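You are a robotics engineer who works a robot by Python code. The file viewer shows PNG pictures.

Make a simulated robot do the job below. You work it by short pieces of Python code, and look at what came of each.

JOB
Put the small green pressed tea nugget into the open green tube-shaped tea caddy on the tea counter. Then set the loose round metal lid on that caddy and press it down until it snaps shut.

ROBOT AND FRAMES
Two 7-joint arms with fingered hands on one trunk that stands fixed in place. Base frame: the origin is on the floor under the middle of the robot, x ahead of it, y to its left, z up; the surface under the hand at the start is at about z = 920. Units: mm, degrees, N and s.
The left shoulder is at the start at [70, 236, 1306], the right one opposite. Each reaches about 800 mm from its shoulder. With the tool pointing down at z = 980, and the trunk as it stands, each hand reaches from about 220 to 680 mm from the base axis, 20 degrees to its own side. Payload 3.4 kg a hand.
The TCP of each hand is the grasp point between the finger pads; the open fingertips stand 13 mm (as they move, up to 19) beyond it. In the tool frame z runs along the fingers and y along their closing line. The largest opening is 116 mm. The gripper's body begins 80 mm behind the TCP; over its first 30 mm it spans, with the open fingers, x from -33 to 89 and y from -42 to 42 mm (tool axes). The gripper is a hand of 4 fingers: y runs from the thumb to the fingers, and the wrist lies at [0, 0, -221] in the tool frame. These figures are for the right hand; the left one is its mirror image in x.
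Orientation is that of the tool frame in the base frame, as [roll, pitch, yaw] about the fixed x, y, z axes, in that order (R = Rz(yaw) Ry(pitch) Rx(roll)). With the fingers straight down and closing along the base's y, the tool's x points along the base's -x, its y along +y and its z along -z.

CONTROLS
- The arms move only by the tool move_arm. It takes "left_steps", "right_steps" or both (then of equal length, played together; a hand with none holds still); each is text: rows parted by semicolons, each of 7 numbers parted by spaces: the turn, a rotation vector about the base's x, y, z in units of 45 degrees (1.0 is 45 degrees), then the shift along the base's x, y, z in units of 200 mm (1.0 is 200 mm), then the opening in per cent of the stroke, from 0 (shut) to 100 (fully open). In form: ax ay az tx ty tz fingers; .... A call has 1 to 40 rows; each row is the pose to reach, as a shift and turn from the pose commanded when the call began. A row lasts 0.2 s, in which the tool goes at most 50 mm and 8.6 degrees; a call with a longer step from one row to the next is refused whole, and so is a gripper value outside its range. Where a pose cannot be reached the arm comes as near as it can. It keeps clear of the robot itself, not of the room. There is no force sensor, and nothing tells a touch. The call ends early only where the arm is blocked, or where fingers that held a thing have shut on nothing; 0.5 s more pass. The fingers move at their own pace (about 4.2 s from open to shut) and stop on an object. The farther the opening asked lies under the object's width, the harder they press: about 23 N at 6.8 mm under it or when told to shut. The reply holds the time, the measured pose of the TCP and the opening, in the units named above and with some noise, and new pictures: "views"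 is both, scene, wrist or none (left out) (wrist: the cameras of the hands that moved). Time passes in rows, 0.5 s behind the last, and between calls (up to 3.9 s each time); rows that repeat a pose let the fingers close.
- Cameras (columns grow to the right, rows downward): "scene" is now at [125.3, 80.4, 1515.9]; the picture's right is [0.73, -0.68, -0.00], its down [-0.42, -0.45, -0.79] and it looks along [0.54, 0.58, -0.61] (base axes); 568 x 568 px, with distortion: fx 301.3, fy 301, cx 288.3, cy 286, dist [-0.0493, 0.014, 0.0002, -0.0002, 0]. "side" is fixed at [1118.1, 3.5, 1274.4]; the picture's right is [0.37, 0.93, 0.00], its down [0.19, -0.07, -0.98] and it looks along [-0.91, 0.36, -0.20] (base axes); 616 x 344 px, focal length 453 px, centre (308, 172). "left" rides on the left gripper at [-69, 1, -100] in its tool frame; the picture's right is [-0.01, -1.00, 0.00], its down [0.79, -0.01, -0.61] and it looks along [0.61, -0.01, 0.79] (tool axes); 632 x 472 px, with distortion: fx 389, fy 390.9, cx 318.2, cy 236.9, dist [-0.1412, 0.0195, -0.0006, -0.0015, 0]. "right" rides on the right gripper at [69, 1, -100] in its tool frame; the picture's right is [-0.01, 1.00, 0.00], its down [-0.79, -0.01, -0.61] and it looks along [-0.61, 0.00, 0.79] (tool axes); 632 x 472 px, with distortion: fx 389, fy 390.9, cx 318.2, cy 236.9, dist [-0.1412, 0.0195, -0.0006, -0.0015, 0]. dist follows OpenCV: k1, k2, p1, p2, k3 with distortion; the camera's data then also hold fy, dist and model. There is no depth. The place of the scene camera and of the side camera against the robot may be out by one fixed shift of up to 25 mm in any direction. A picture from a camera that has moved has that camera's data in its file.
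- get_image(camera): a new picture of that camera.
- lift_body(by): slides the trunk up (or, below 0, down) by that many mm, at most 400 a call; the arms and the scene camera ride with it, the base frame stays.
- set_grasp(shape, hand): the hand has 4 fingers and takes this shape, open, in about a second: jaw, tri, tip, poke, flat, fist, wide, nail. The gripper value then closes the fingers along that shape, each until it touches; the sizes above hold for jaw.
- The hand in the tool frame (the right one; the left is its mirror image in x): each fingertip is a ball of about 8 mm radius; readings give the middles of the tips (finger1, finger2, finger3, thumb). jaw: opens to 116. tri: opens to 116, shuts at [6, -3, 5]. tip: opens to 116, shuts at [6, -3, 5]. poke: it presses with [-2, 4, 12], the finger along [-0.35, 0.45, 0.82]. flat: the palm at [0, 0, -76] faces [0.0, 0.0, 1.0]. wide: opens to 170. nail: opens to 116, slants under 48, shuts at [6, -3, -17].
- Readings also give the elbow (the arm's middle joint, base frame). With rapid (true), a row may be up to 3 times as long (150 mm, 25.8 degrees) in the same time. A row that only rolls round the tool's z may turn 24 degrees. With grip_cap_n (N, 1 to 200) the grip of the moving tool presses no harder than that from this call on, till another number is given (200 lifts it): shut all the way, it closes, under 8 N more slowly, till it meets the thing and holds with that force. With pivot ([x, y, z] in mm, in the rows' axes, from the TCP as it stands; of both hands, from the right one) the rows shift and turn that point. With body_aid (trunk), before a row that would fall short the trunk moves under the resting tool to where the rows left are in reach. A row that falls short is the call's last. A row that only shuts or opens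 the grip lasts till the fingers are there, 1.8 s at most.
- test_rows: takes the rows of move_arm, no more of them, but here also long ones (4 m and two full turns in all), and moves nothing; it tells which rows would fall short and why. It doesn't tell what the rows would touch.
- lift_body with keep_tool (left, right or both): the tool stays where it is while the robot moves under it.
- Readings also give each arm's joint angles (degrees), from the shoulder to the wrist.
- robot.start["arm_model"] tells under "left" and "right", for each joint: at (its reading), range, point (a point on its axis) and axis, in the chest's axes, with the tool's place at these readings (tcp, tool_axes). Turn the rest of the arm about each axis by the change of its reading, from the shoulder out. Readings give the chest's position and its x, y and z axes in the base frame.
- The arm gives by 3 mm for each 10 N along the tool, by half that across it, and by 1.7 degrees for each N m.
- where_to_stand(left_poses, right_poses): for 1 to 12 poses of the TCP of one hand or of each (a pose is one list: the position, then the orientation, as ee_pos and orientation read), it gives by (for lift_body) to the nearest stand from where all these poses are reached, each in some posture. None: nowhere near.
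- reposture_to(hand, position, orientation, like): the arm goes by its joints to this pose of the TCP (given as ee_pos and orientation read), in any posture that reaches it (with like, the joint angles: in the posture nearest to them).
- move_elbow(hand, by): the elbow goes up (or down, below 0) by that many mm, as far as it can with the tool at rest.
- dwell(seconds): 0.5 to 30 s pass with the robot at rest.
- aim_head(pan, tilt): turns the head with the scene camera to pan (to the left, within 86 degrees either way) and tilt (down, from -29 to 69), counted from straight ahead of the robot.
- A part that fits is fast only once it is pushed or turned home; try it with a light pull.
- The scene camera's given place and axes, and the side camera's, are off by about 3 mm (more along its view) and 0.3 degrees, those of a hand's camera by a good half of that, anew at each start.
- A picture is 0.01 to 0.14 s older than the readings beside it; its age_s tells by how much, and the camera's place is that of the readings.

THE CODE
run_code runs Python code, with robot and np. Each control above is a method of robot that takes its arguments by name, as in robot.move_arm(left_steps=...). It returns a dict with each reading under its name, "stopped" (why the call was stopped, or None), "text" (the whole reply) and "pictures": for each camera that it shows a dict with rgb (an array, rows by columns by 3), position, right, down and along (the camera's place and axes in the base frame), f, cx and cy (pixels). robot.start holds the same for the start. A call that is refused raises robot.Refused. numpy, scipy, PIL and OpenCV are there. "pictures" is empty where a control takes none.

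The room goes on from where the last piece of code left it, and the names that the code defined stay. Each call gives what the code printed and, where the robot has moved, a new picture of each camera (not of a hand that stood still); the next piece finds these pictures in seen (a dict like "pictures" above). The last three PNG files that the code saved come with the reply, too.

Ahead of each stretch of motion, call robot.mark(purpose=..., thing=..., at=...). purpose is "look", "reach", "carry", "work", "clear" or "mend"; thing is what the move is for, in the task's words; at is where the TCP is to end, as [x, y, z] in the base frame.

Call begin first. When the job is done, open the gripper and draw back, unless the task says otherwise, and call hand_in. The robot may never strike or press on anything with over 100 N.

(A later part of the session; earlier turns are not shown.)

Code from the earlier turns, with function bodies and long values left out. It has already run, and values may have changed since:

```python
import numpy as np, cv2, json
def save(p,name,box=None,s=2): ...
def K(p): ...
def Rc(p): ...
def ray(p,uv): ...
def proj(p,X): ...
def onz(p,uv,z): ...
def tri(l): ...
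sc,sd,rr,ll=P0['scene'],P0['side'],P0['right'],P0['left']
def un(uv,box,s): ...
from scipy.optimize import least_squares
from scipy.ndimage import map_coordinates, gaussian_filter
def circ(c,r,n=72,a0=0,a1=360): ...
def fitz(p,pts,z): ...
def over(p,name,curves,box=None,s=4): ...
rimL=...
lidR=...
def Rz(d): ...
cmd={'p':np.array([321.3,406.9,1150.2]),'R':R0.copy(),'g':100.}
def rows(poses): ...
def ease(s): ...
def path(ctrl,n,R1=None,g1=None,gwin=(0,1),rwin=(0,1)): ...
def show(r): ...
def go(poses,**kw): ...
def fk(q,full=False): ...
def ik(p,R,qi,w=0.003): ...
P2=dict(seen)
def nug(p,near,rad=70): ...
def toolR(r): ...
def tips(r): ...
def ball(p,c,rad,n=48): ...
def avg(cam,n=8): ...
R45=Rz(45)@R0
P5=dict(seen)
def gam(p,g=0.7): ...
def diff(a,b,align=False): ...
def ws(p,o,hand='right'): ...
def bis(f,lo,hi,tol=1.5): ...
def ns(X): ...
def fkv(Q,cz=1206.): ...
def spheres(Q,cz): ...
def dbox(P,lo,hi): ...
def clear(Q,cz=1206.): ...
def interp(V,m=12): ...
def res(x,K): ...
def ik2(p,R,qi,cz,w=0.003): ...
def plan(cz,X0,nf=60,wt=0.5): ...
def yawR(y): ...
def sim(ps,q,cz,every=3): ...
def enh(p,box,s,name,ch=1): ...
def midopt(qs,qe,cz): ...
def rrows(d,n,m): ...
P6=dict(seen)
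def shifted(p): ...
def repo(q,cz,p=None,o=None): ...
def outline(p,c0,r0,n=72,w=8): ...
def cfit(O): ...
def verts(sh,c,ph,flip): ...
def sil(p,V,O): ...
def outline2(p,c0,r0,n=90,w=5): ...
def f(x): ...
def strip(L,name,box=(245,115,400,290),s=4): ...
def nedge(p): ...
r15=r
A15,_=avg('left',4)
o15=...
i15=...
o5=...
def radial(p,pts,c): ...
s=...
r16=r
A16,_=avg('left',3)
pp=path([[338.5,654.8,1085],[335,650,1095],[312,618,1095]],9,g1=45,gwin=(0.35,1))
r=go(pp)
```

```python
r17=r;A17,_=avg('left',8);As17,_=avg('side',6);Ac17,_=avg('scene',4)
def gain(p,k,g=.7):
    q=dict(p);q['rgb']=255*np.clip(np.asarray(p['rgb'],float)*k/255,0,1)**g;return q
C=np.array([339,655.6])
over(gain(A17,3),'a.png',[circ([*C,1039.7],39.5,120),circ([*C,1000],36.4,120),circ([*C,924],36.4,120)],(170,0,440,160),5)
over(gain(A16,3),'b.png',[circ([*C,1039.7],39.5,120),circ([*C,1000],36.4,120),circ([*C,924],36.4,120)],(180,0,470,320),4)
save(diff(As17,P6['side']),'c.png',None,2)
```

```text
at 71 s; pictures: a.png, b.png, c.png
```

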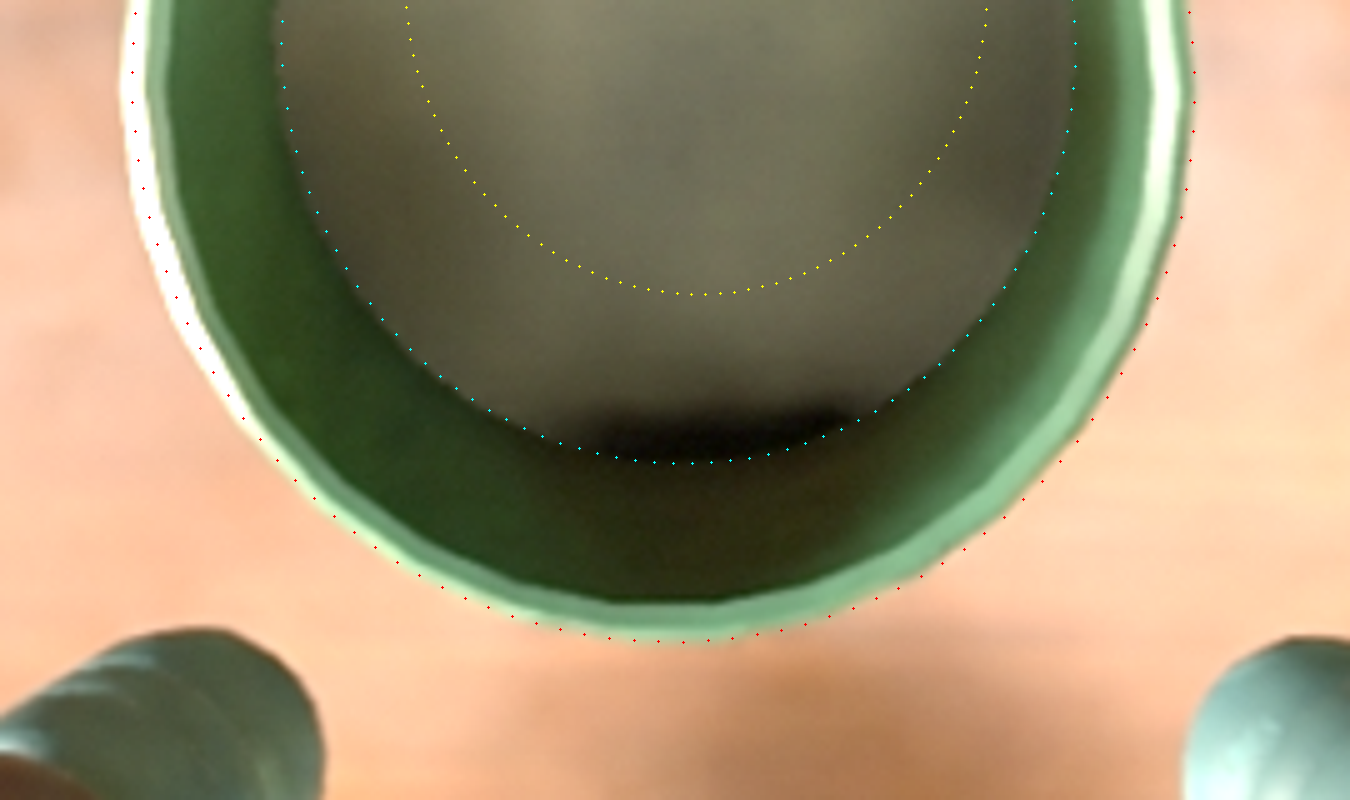

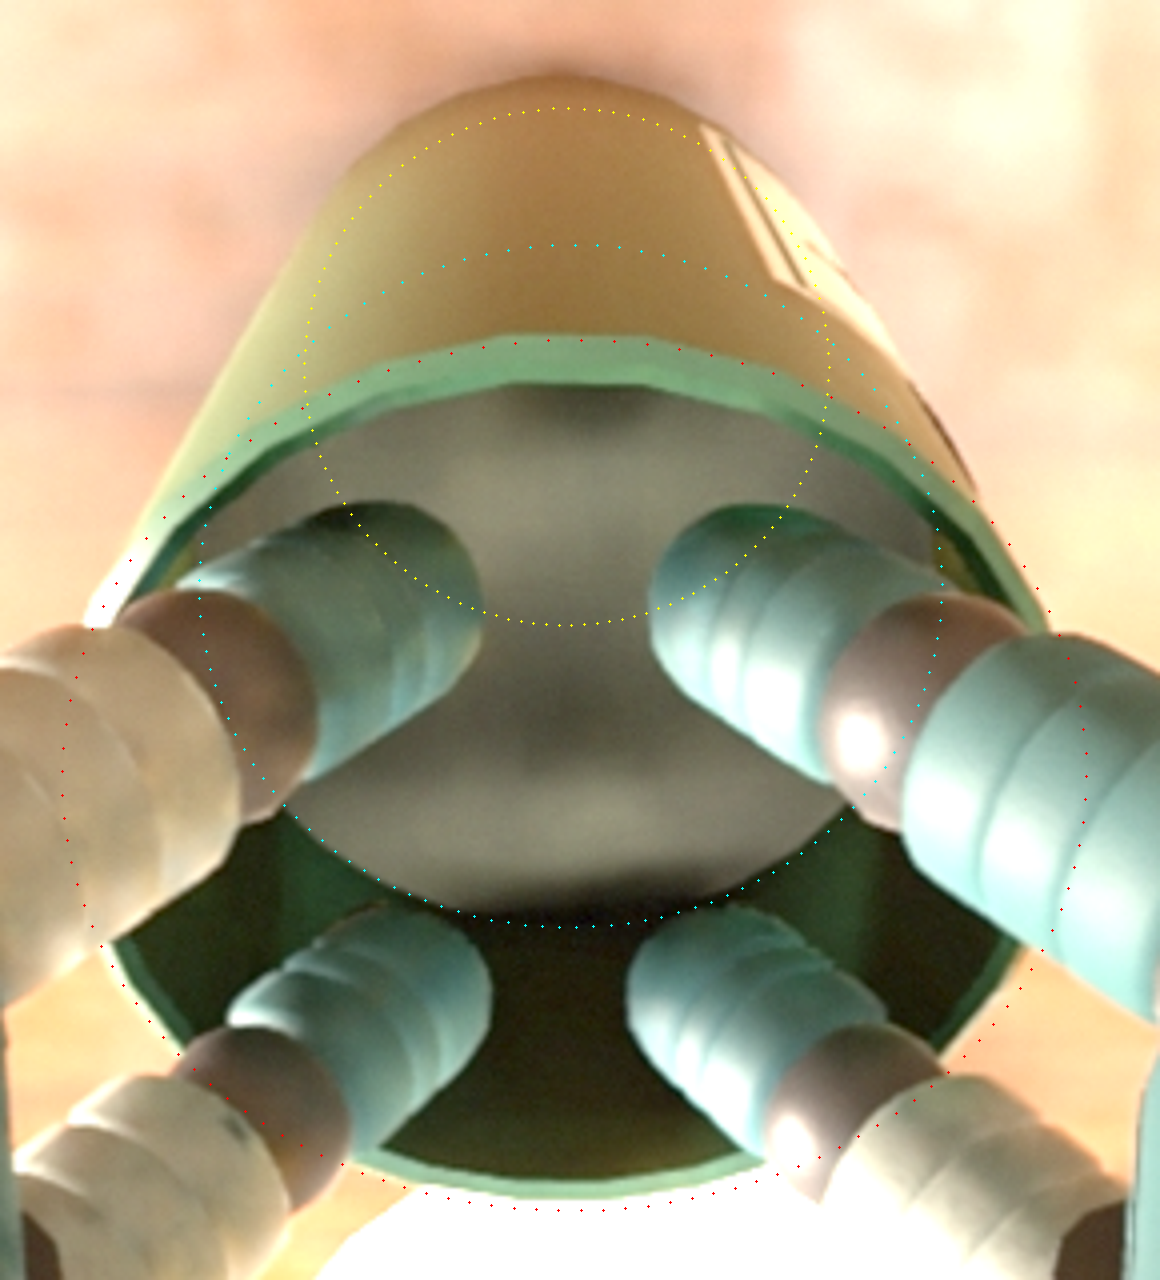

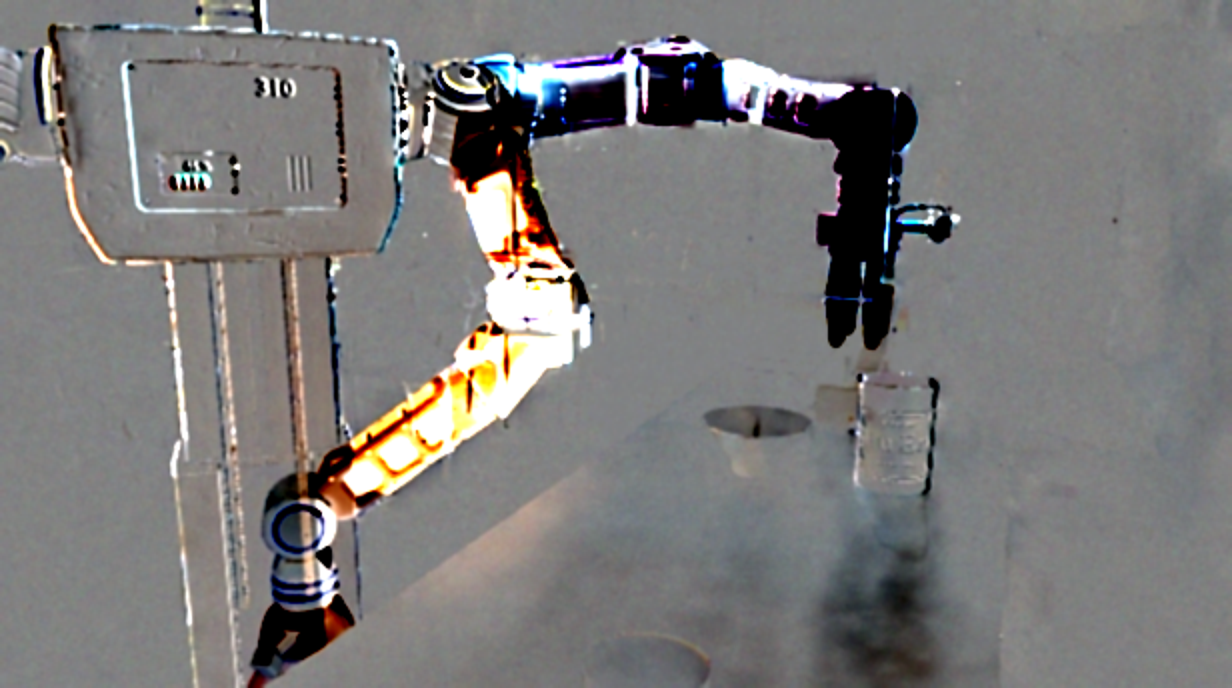

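```python
LID=np.array([613.5,233.5])
pp=path([[420,520,1130],[613,233.5,1130]],18,R1=yawR(185),g1=93,gwin=(0,.8))
Q=sim(pp,np.array(r['left_joint angles']),1327,every=4)
t=robot.test_rows(left_steps=rows(pp));print(t['text'])
q,e=ik2(np.array([616,236,938.]),yawR(185),Q[-1],1207);print(q,e,fkv(q,1207)[2][0,3])
if 'every row is in reach' in t['text'] and e<1 and Q[-1][0]>40:
    robot.mark(purpose="reach",thing="loose round metal lid",at=[613.5,233.5,939])
    r=go(pp)
    r=robot.lift_body(by=-120);cmd['p']=cmd['p']+[0,0,-120];show(r)
    r=robot.aim_head(pan=47.3,tilt=37.8)
```

```text
0 [ 315.1  615.1 1096. ] [ 51.5 107.5 -64.5  90.3 101.  -78.6 118.8] el [ 383.4  333.1 1372. ] env 24(13) self 112(0)
   4 [ 375.5  552.5 1111.1] [ 53.3  97.3 -56.3  93.9  94.3 -87.  125.2] el [ 414.3  310.3 1346. ] env 57(13) self 114(0)
   8 [ 471.1  433.9 1124.3] [  62.8   71.8  -53.4   91.5   82.1 -100.7  131.3] el [ 471.8  222.4 1292.9] env 137(12) self 107(0)
   12 [ 560.7  310.  1129.3] [  73.6   44.3  -59.4   74.8   73.4 -104.9  127.8] el [ 490.2   91.6 1280.7] env 160(12) self 80(0)
   16 [ 610.6  237.1 1130. ] [  80.    26.4  -63.3   55.2   69.7 -102.6  119.9] el [ 469.9    6.  1294.7] env 180(13) self 58(0)
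   17 [ 613.   233.5 1130. ] [  80.3   25.3  -63.5   53.9   69.5 -102.4  119.3] el [ 468.     1.4 1295.9] env 180(13) self 57(0)
every row is in reach
left fingertips at the last pose, as now bent (base frame): [[629.0, 269.0, 1125.0], [591.0, 266.0, 1125.0], [597.0, 198.0, 1125.0], [635.0, 201.0, 1125.0]]
[ 74.   24.7 -65.3  51.4  67.7 -94.4 117.7] 2.3644880283455876e-05 [ 325.9  328.8 1146.7]
stopped None t 75.4
  left_ee_pos [614.0, 232.8, 1130.0]
  left_orientation [180.0, -0.1, -174.9]
  left_opening 108.5
  left_fingertips [[-18.4, 61.9, 5.4], [19.0, 62.3, 5.6], [19.1, -62.2, 5.1], [-18.8, -61.5, 4.5]]
  left_joint angles [79.1, 24.9, -60.0, 53.9, 66.6, -103.8, 118.6]
  left_elbow [329.6, 330.3, 1294.0]
  chest position [3.7, 0.1, 1326.2]
  cmd [ 613.   233.5 1130. ] err [ 1.  -0.7  0. ]
stopped None t 77.3
  left_ee_pos [612.6, 233.1, 1011.4]
  left_orientation [180.0, -0.1, -174.9]
  left_opening 108.5
  left_fingertips [[-18.4, 61.9, 5.4], [19.0, 62.3, 5.6], [19.1, -62.2, 5.1], [-18.8, -61.5, 4.5]]
  left_joint angles [80.0, 25.5, -62.0, 54.2, 68.4, -103.1, 119.0]
  left_elbow [326.9, 331.4, 1173.9]
  chest position [4.3, -0.2, 1206.5]
  cmd [ 613.   233.5 1010. ] err [-0.4 -0.4  1.4]
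at 79 s; pictures: scene, right, left, side
```

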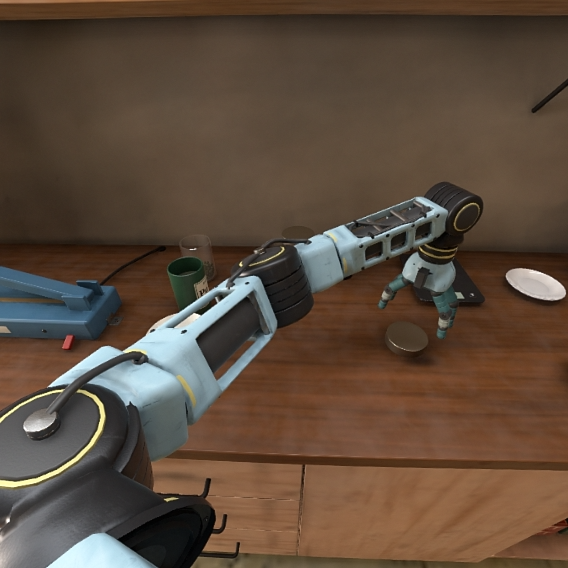

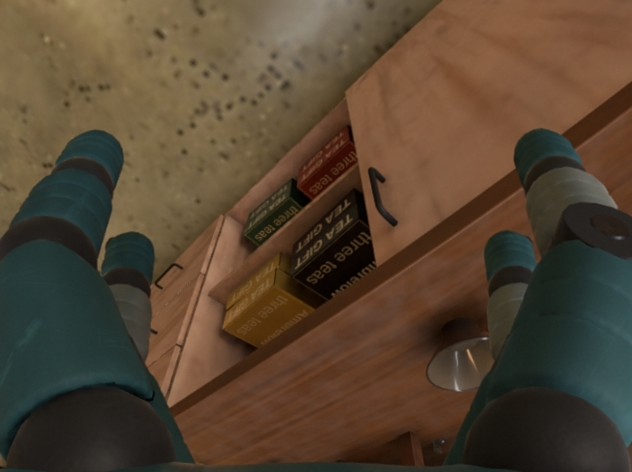

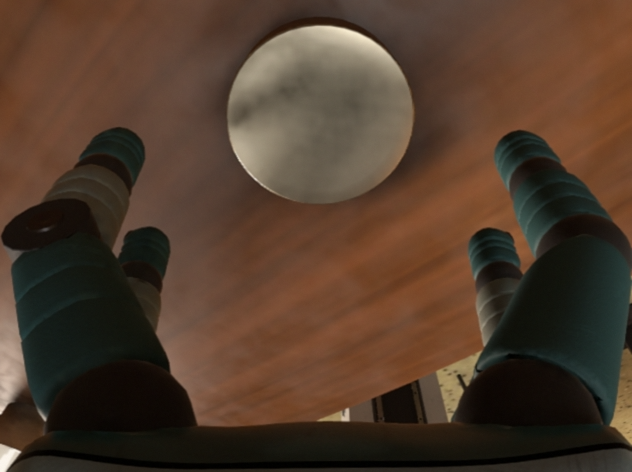

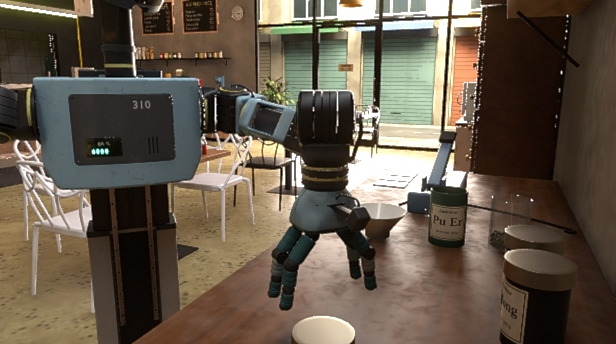

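```python
r18=r;A18,_=avg('left',4);Ac18,_=avg('scene',5);As18,_=avg('side',6)
over(gam(A18,.6),'a.png',[circ([613.5,233.5,944],43.3,120),circ([613.5,233.5,920],43.3,120)],(210,0,430,220),5)
def diff2(a,b,box):
    a=np.asarray(a['rgb'],np.float32);b=np.asarray(b['rgb'],np.float32)
    W=np.eye(2,3,dtype=np.float32);m=np.zeros(a.shape[:2],np.uint8);m[235:335,40:165]=1
    _,W=cv2.findTransformECC(a.mean(2),b.mean(2),W,cv2.MOTION_TRANSLATION,(3,100,1e-6),m,5)
    b=cv2.warpAffine(b,W,(a.shape[1],a.shape[0]),flags=cv2.INTER_CUBIC+cv2.WARP_INVERSE_MAP)
    d=np.clip(128+4*cv2.GaussianBlur(a-b,(0,0),0.8),0,255)
    return {'rgb':np.vstack([x[box[1]:box[3],box[0]:box[2]] for x in (255*(a/255)**.7,d)])}
save(diff2(Ac18,P2['scene'],(0,220,300,390)),'b.png',None,4)
save(diff(Ac17,P6['scene'],True),'c.png',None,2)
```

```text
at 79 s; pictures: a.png, b.png, c.png
```

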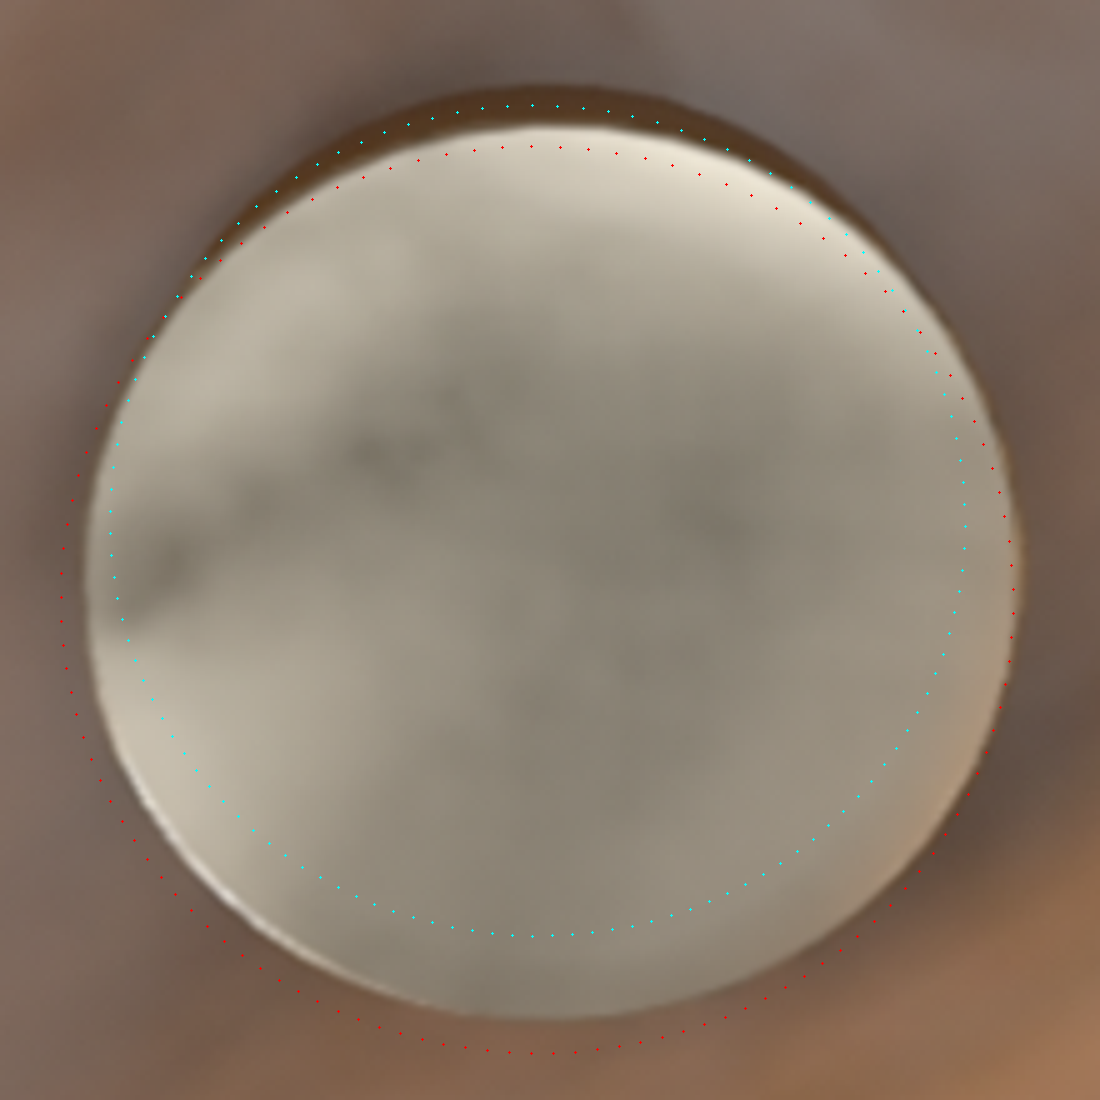

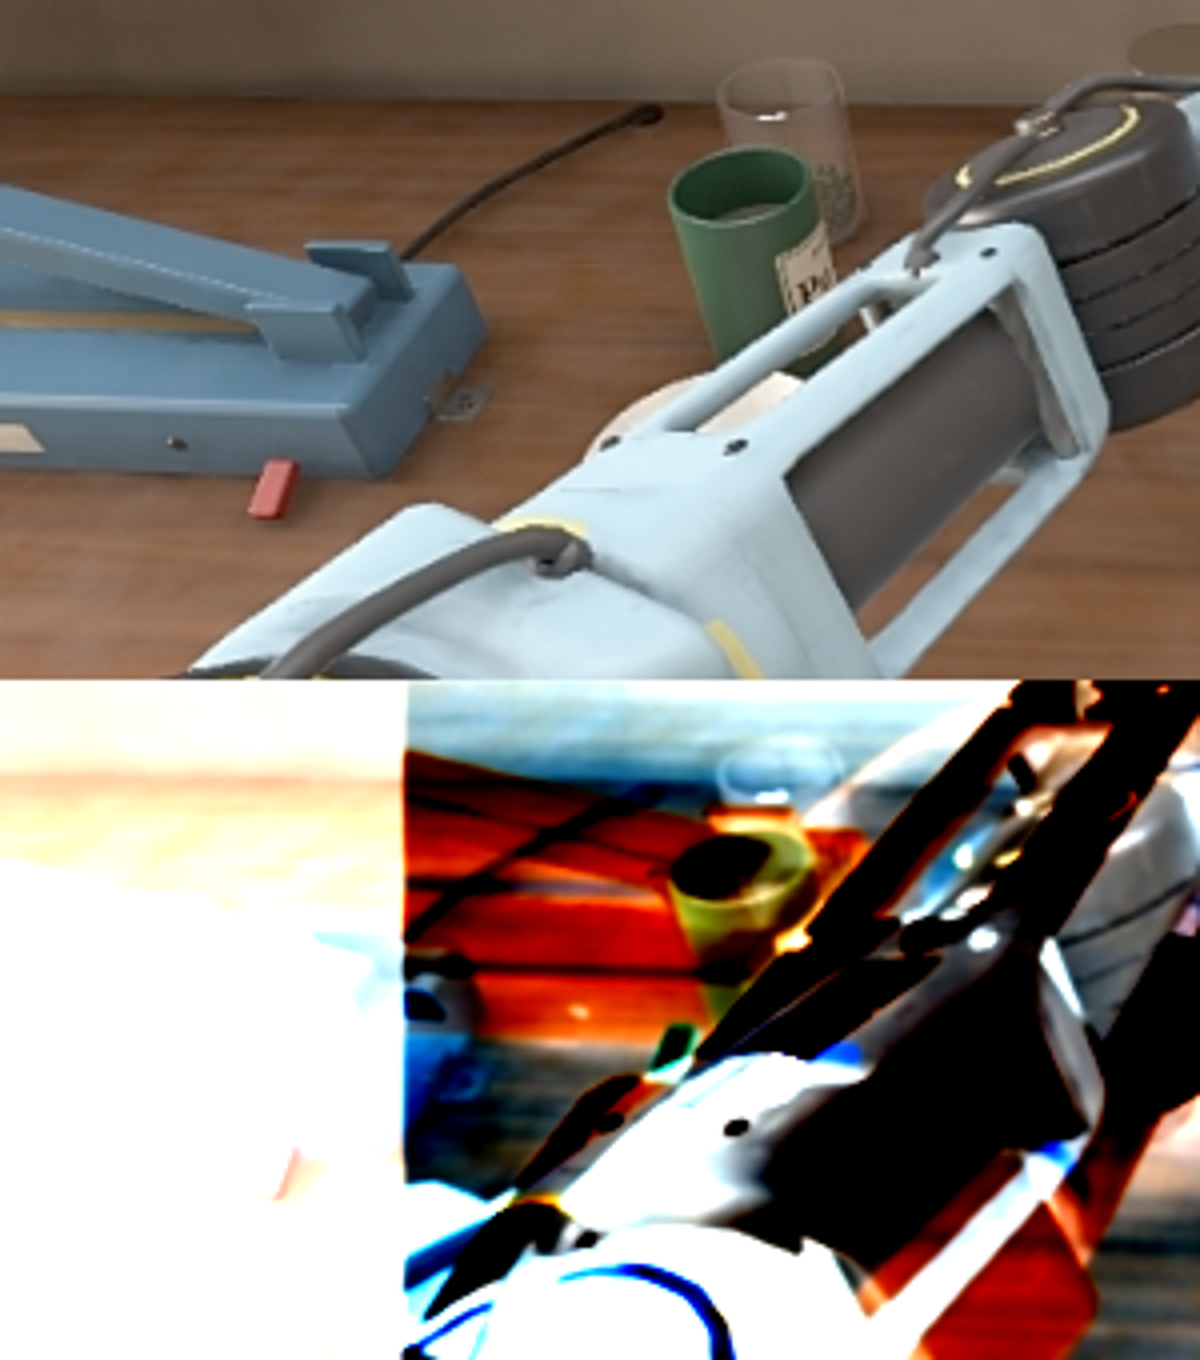

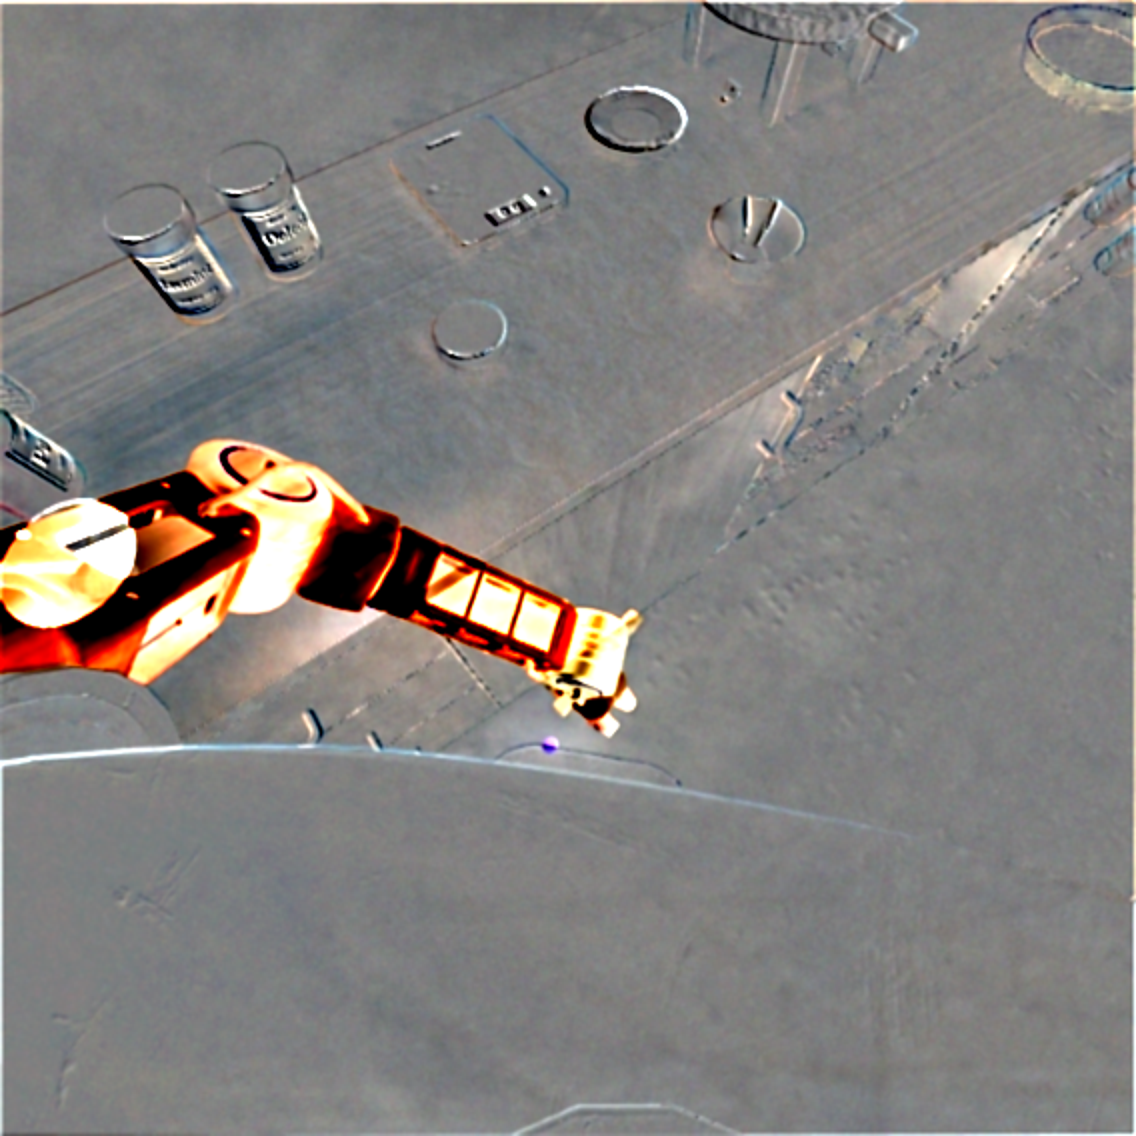

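```python
def edgepts(p,c,r,angs,w=2.0,sign=0):
    im=cv2.GaussianBlur(np.asarray(p['rgb'],np.float32),(0,0),0.7);out=[]
    for a in np.radians(angs):
        t=np.linspace(r-w,r+w,61);uv=proj(p,np.c_[c[0]+t*np.cos(a),c[1]+t*np.sin(a),np.full(61,c[2])])
        if uv.min()<1 or uv[:,0].max()>im.shape[1]-2 or uv[:,1].max()>im.shape[0]-2: continue
        v=np.array([map_coordinates(im[...,k],[uv[:,1],uv[:,0]],order=3) for k in range(3)])
        d=gaussian_filter(np.gradient(v,axis=1),(0,2));m=np.sqrt((d**2).sum(0)) if sign==0 else sign*d.sum(0)
        i=m.argmax()
        if 2<i<58: out.append(uv[i])
    return out
e18=edgepts(A18,[615.8,232.3,944],42.5,np.arange(0,360,6),sign=-1)
e2=edgepts(P2['left'],[615,232.3,944],42.5,np.arange(0,360,6),w=3,sign=-1)
for z in (940,942,944,946): print(z,fitz(A18,e18,z),fitz(P2['left'],e2,z),fitz(rr,lidR,z))
print('cam in tool',(A18['position']-np.array(r18['left_ee_pos']))@toolR(r18),(A18['position']-cmd['p'])@cmd['R'],r18['left_ee_pos'])
over(gam(shifted(Ac18)),'a.png',[circ([615,232.5,944],42.5,90),circ([615,232.5,920],42.5,90)],(375,310,440,370),14)
over(gam(P2['left']),'b.png',[circ([615,232.5,944],42.5,90),circ([615,232.5,920],42.5,90)],(500,0,632,150),6)
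save(gam(As18),'c.png',(485,215,595,344),8)
```

```text
940 (array([614.7, 232.4,  43.1]), 0.26) (array([619.7, 233.2,  47. ]), 0.22) (array([615.3, 236. ,  43.9]), 0.5)
942 (array([615.5, 232.5,  42.6]), 0.26) (array([620. , 234.7,  46.6]), 0.22) (array([614.4, 235.1,  43.7]), 0.49)
944 (array([616.3, 232.6,  42.1]), 0.26) (array([620.3, 236.2,  46.1]), 0.21) (array([613.5, 234.2,  43.5]), 0.49)
946 (array([617. , 232.6,  41.6]), 0.26) (array([620.6, 237.7,  45.7]), 0.21) (array([612.6, 233.2,  43.3]), 0.49)
cam in tool [ -68.4    0.1 -103. ] [ -68.7    0.1 -102.3] [613.1, 233.4, 1009.4]
at 79 s; pictures: a.png, b.png, c.png
```

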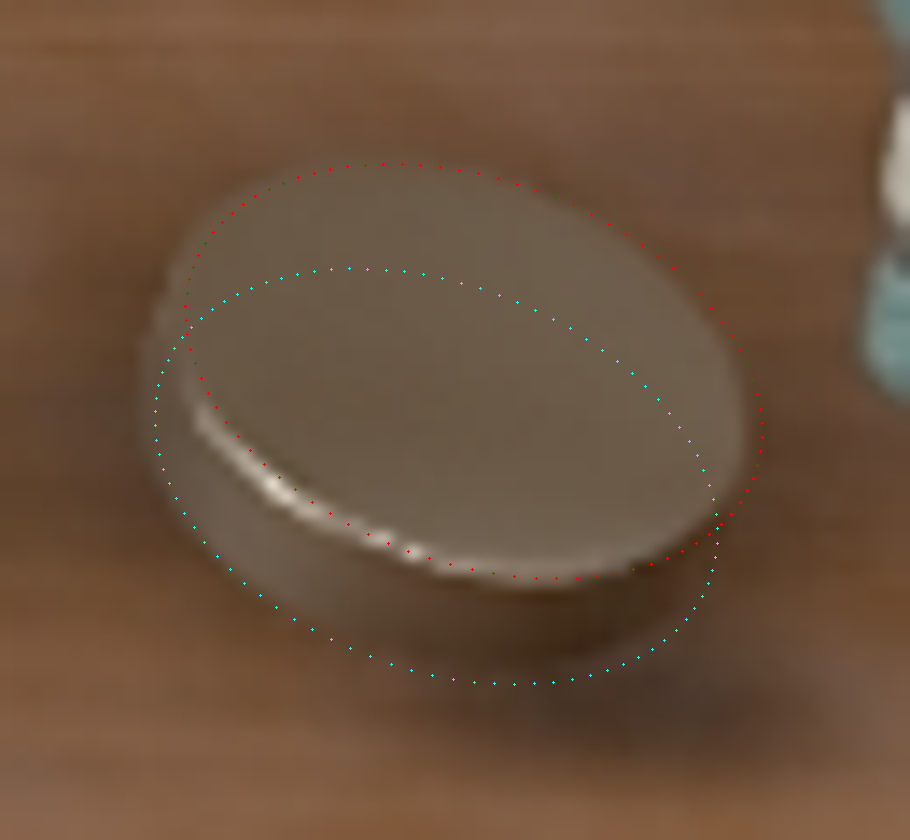

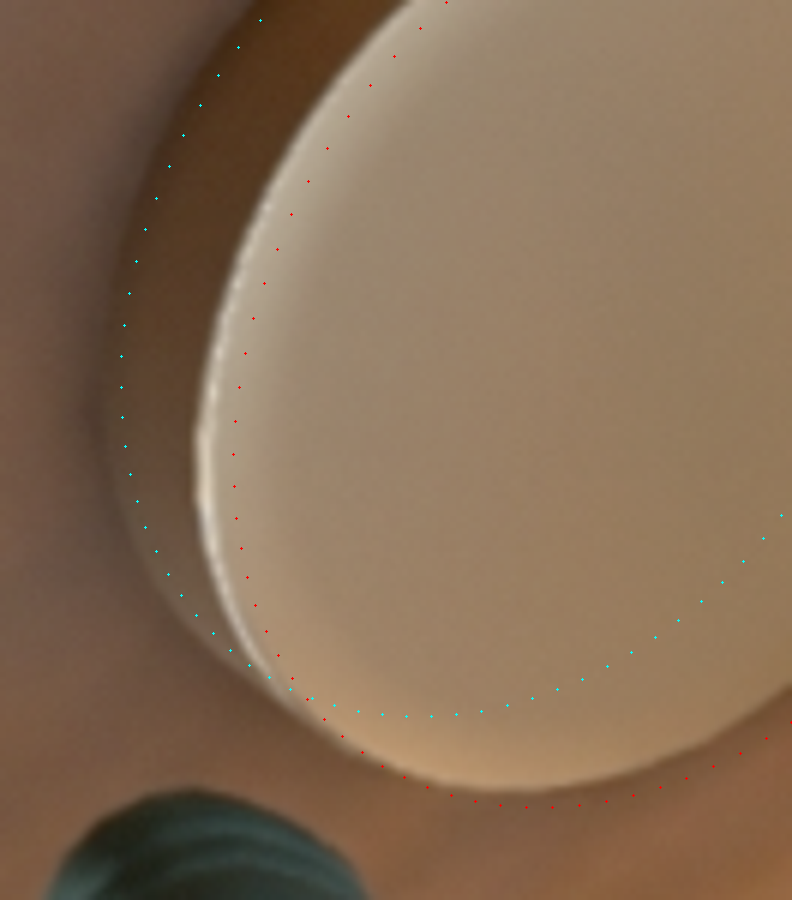

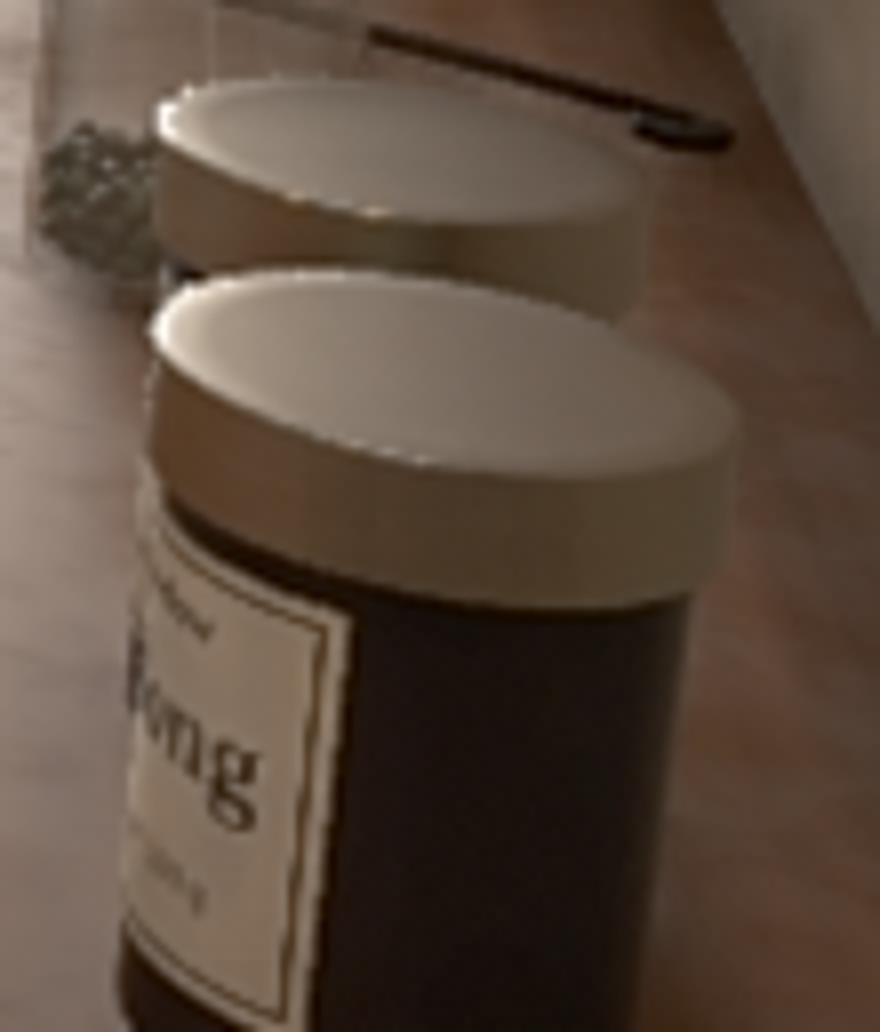

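```python
robot.mark(purpose="reach",thing="loose round metal lid",at=[614.8,233.4,938])
r=go(path([[614.8,233.4,990],[614.8,233.4,938]],7,g1=78,gwin=(0.3,1)),grip_cap_n=20)
r19=r;A19,_=avg('left',2)
r=go([(cmd['p'],cmd['R'],0)])
r20=r;robot.get_image(camera='left');A20,_=avg('left',4)
strip([A19,A20],'a.png',box=(130,50,510,350),s=2)
```

```text
stopped None t 80.6
  left_ee_pos [614.1, 233.4, 939.3]
  left_orientation [180.0, -0.1, -174.9]
  left_opening 91.5
  left_fingertips [[-19.0, 51.9, 4.9], [19.5, 52.5, 5.4], [19.1, -52.1, 4.9], [-18.8, -53.5, 5.8]]
  left_joint angles [73.0, 24.6, -62.7, 52.3, 65.5, -95.6, 117.8]
  left_elbow [320.1, 326.9, 1143.8]
  chest position [4.2, -0.2, 1206.6]
  cmd [614.8 233.4 938. ] err [-0.7  0.   1.3]
stopped None t 82.3
  left_ee_pos [614.2, 233.4, 939.3]
  left_orientation [180.0, -0.1, -174.9]
  left_opening 71.9
  left_fingertips [[-19.7, 43.8, 4.5], [19.7, 42.7, 5.3], [18.5, -44.5, 4.9], [-18.8, -43.9, 4.4]]
  left_joint angles [73.0, 24.7, -62.7, 52.4, 65.5, -95.6, 117.8]
  left_elbow [320.1, 326.9, 1143.8]
  chest position [4.2, -0.3, 1206.6]
  cmd [614.8 233.4 938. ] err [-0.6  0.   1.3]
at 82 s; pictures: scene, left, side, a.png
```

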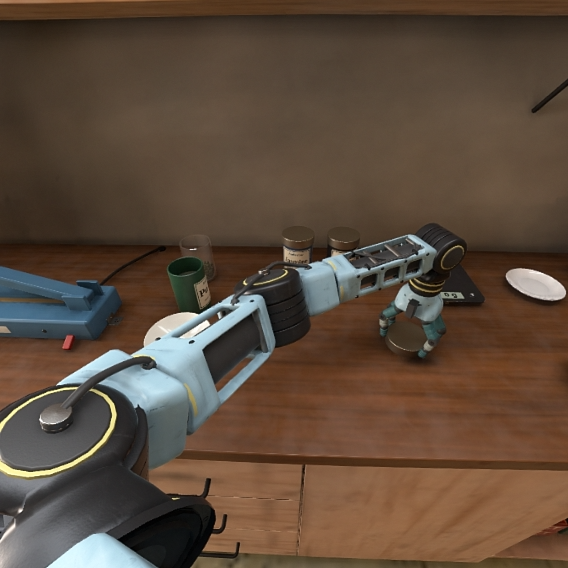

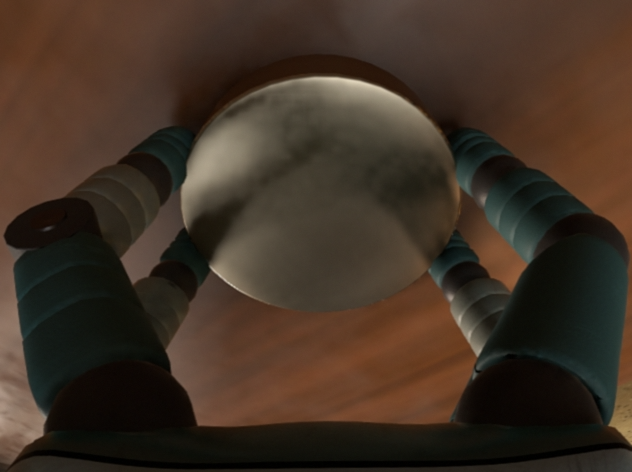

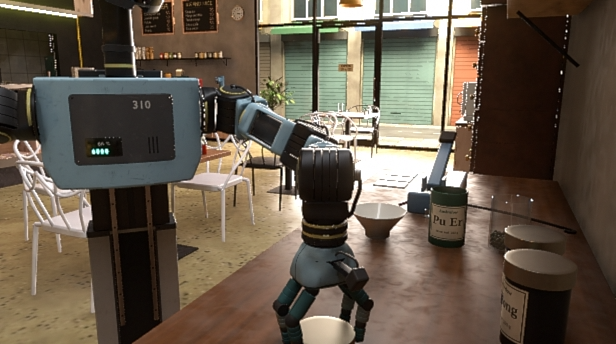

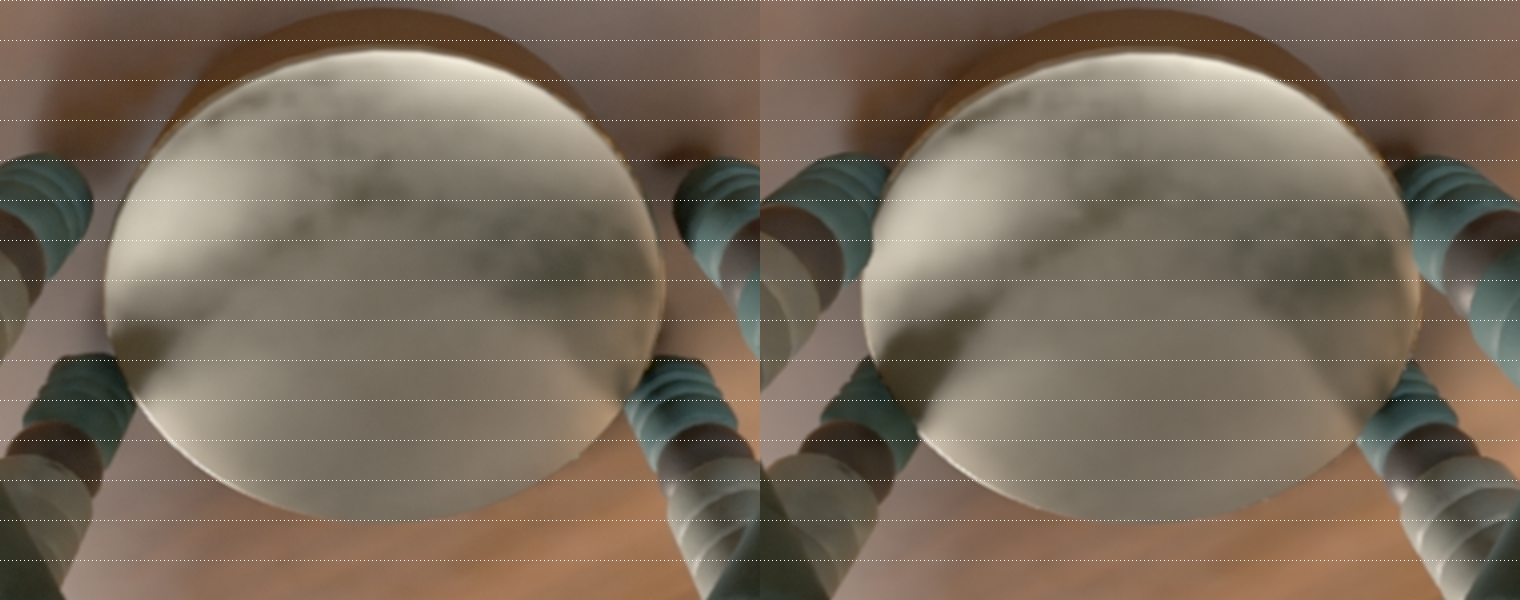

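```python
e19=edgepts(A19,[615.5,232.8,941],42.3,np.arange(0,360,6),sign=-1);e20=edgepts(A20,[615.5,232.8,941],42.3,np.arange(0,360,6),sign=-1)
for z in (939,941,943): print(z,fitz(A18,e18,z),fitz(A19,e19,z),fitz(A20,e20,z))
i16=[un(u,(180,0),4) for u in [(508,384),(645,384),(770,415),(880,470),(400,412),(290,465)]]
o16=[un(u,(180,0),4) for u in [(85,615),(155,520),(240,437),(360,371),(500,335),(648,333),(790,368),(905,435),(1000,525),(1050,620),(1022,957),(935,1060),(780,1157),(690,1185),(570,1199),(460,1187),(358,1158),(182,1053),(108,945)]]
o17=[un(u,(170,0),5) for u in [(121,70),(140,210),(190,340),(280,465),(395,562),(520,618),(665,638),(810,617),(930,573),(1030,490),(1120,365),(1175,230),(1194,90)]]
for z in (1038.5,1039.7,1041): print(z,fitz(A15,o15,z),fitz(A16,o16,z),fitz(A17,o17,z))
for p,rr_ in ((A15,r15),(A16,r16),(A17,r17),(A19,r19),(A20,r20)): print((p['position']-np.array(rr_['left_ee_pos']))@toolR(rr_))
pp=path([[614.8,233.4,1070],[520,380,1110],[339,655.5,1115],[339,655.5,1068]],24,R1=R45,rwin=(0.15,.9))
Q=sim(pp,np.array(r['left_joint angles']),1207,every=3)
t=robot.test_rows(left_steps=rows(pp));print(t['text'])
if 'every row is in reach' in t['text']:
    robot.mark(purpose="carry",thing="loose round metal lid",at=[339,655.5,1045])
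    r=go(pp)
```

```text
939 (array([614.3, 232.3,  43.3]), 0.27) (array([613.8, 232.6,  43.8]), 0.48) (array([613.6, 232.7,  43.9]), 0.47)
941 (array([615.1, 232.4,  42.8]), 0.26) (array([615.2, 232.7,  43. ]), 0.47) (array([615. , 232.9,  43. ]), 0.46)
943 (array([615.9, 232.5,  42.3]), 0.26) (array([616.6, 232.9,  42.1]), 0.46) (array([616.4, 233. ,  42.1]), 0.45)
1038.5 (array([338.9, 656. ,  39.8]), 0.16) (array([339. , 656.2,  39.4]), 0.23) (array([338.9, 656.1,  40.1]), 0.18)
1039.7 (array([339.3, 656.4,  39.5]), 0.15) (array([339.6, 656.8,  39. ]), 0.22) (array([339.1, 656.2,  39.8]), 0.17)
1041 (array([339.7, 656.8,  39.1]), 0.15) (array([340.2, 657.4,  38.5]), 0.22) (array([339.3, 656.3,  39.4]), 0.17)
[-69.8   0.7 -99.6]
[ -67.8    3.  -100.7]
[ -68.6    1.3 -100.9]
[ -69.5    0.5 -101.1]
[ -69.5    0.4 -101.2]
   0 [614.8 233.4 941. ] [ 73.   24.3 -62.7  52.3  65.6 -95.8 118. ] el [ 461.9    1.5 1143.5] env -9(13) self 55(0)
   3 [610.5 240.1 980.2] [  75.9   26.5  -61.5   55.6   66.9 -100.4  118.9] el [ 468.4    8.8 1157.6] env 30(13) self 58(0)
   6 [ 582.9  282.5 1036.4] [  77.8   36.   -57.9   66.5   70.3 -108.2  123.3] el [ 485.    51.1 1171.9] env 86(13) self 70(0)
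   9 [ 532.7  359.6 1073.5] [  76.4   51.1  -52.8   78.4   75.4 -113.8  128.1] el [ 493.7  123.8 1178.9] env 118(12) self 88(0)
   12 [ 474.2  449.1 1092.2] [  73.6   67.6  -49.    84.6   80.7 -114.9  129.1] el [ 481.2  201.5 1189.7] env 108(12) self 104(0)
   15 [ 417.3  536.1 1097.7] [  70.6   81.8  -47.8   83.5   84.4 -112.6  125.4] el [ 454.   261.2 1204.9] env 75(12) self 112(0)
   18 [ 370.3  607.8 1092.6] [  68.5   90.6  -49.2   77.4   85.9 -109.   119. ] el [ 431.   292.8 1217. ] env 22(13) self 114(0)
   21 [ 342.2  650.7 1077.5] [  66.7   94.4  -51.8   71.8   87.  -104.9  112.6] el [ 420.   304.7 1222.2] env 5(13) self 114(0)
   23 [ 339.   655.5 1068. ] [  65.9   95.3  -53.4   71.6   88.1 -102.8  111.8] el [ 417.6  307.2 1223.1] env -4(13) self 114(0)
every row is in reach
left fingertips at the last pose, as now bent (base frame): [[321.0, 700.0, 1063.0], [295.0, 672.0, 1063.0], [357.0, 611.0, 1063.0], [384.0, 638.0, 1064.0]]
stopped None t 88.6
  left_ee_pos [338.8, 655.4, 1067.6]
  left_orientation [-179.9, -0.1, -135.3]
  left_opening 71.4
  left_fingertips [[-19.7, 43.8, 4.5], [19.7, 42.7, 5.3], [18.5, -44.5, 4.9], [-18.8, -43.9, 4.4]]
  left_joint angles [73.8, 94.5, -59.4, 71.1, 86.6, -103.9, 111.4]
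  left_elbow [78.3, 511.0, 1217.7]
  chest position [3.3, 2.0, 1205.5]
  cmd [ 339.   655.5 1068. ] err [-0.2 -0.1 -0.4]
at 89 s; pictures: scene, left, side
```

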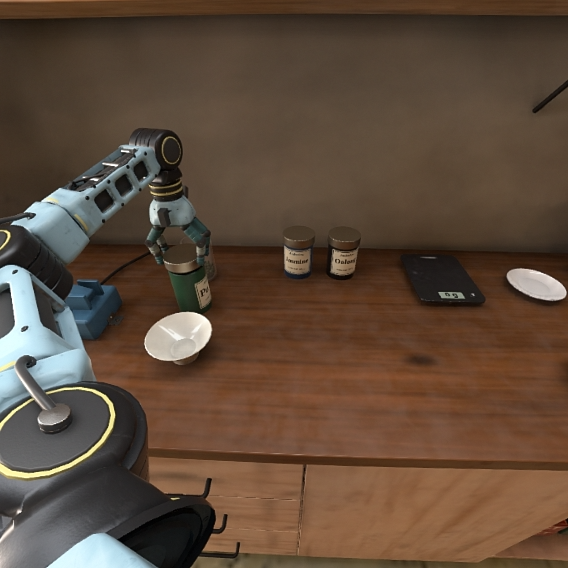

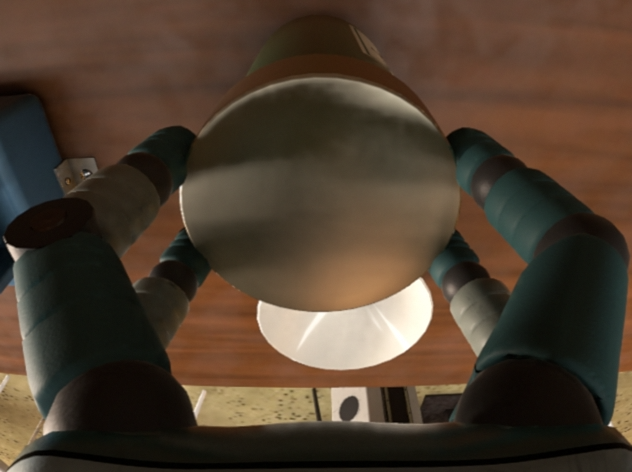

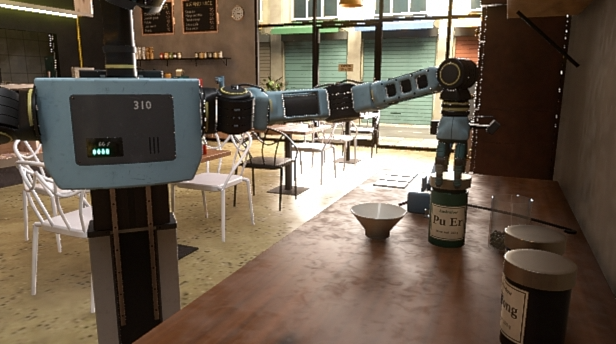

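```python
r21=r;A21,_=avg('left',5);Ac21,_=avg('scene',8);As21,_=avg('side',8)
e21=edgepts(A21,[339.8,655.8,1069.5],42.7,np.arange(0,360,6),sign=0)
for z in (1068,1069.5,1071): print(z,fitz(A21,e21,z))
print((A21['position']-np.array(r21['left_ee_pos']))@toolR(r21))
Cc=[339.3,656.4]
over(gam(A21,.6),'a.png',[circ([*Cc,920],39.5,160),circ([*Cc,1069.5],43,160),circ([*Cc,1048.5],43,160)],(160,0,480,330),4)
save(gam(Ac21),'b.png',(150,230,230,320),12)
save(gam(As21),'c.png',(410,160,490,255),12)
```

```text
1068 (array([339.4, 654.5,  43.7]), 0.38)
1069.5 (array([340.1, 655.3,  43.1]), 0.38)
1071 (array([340.8, 656. ,  42.4]), 0.37)
[ -69.2    0.5 -101.8]
at 89 s; pictures: a.png, b.png, c.png
```

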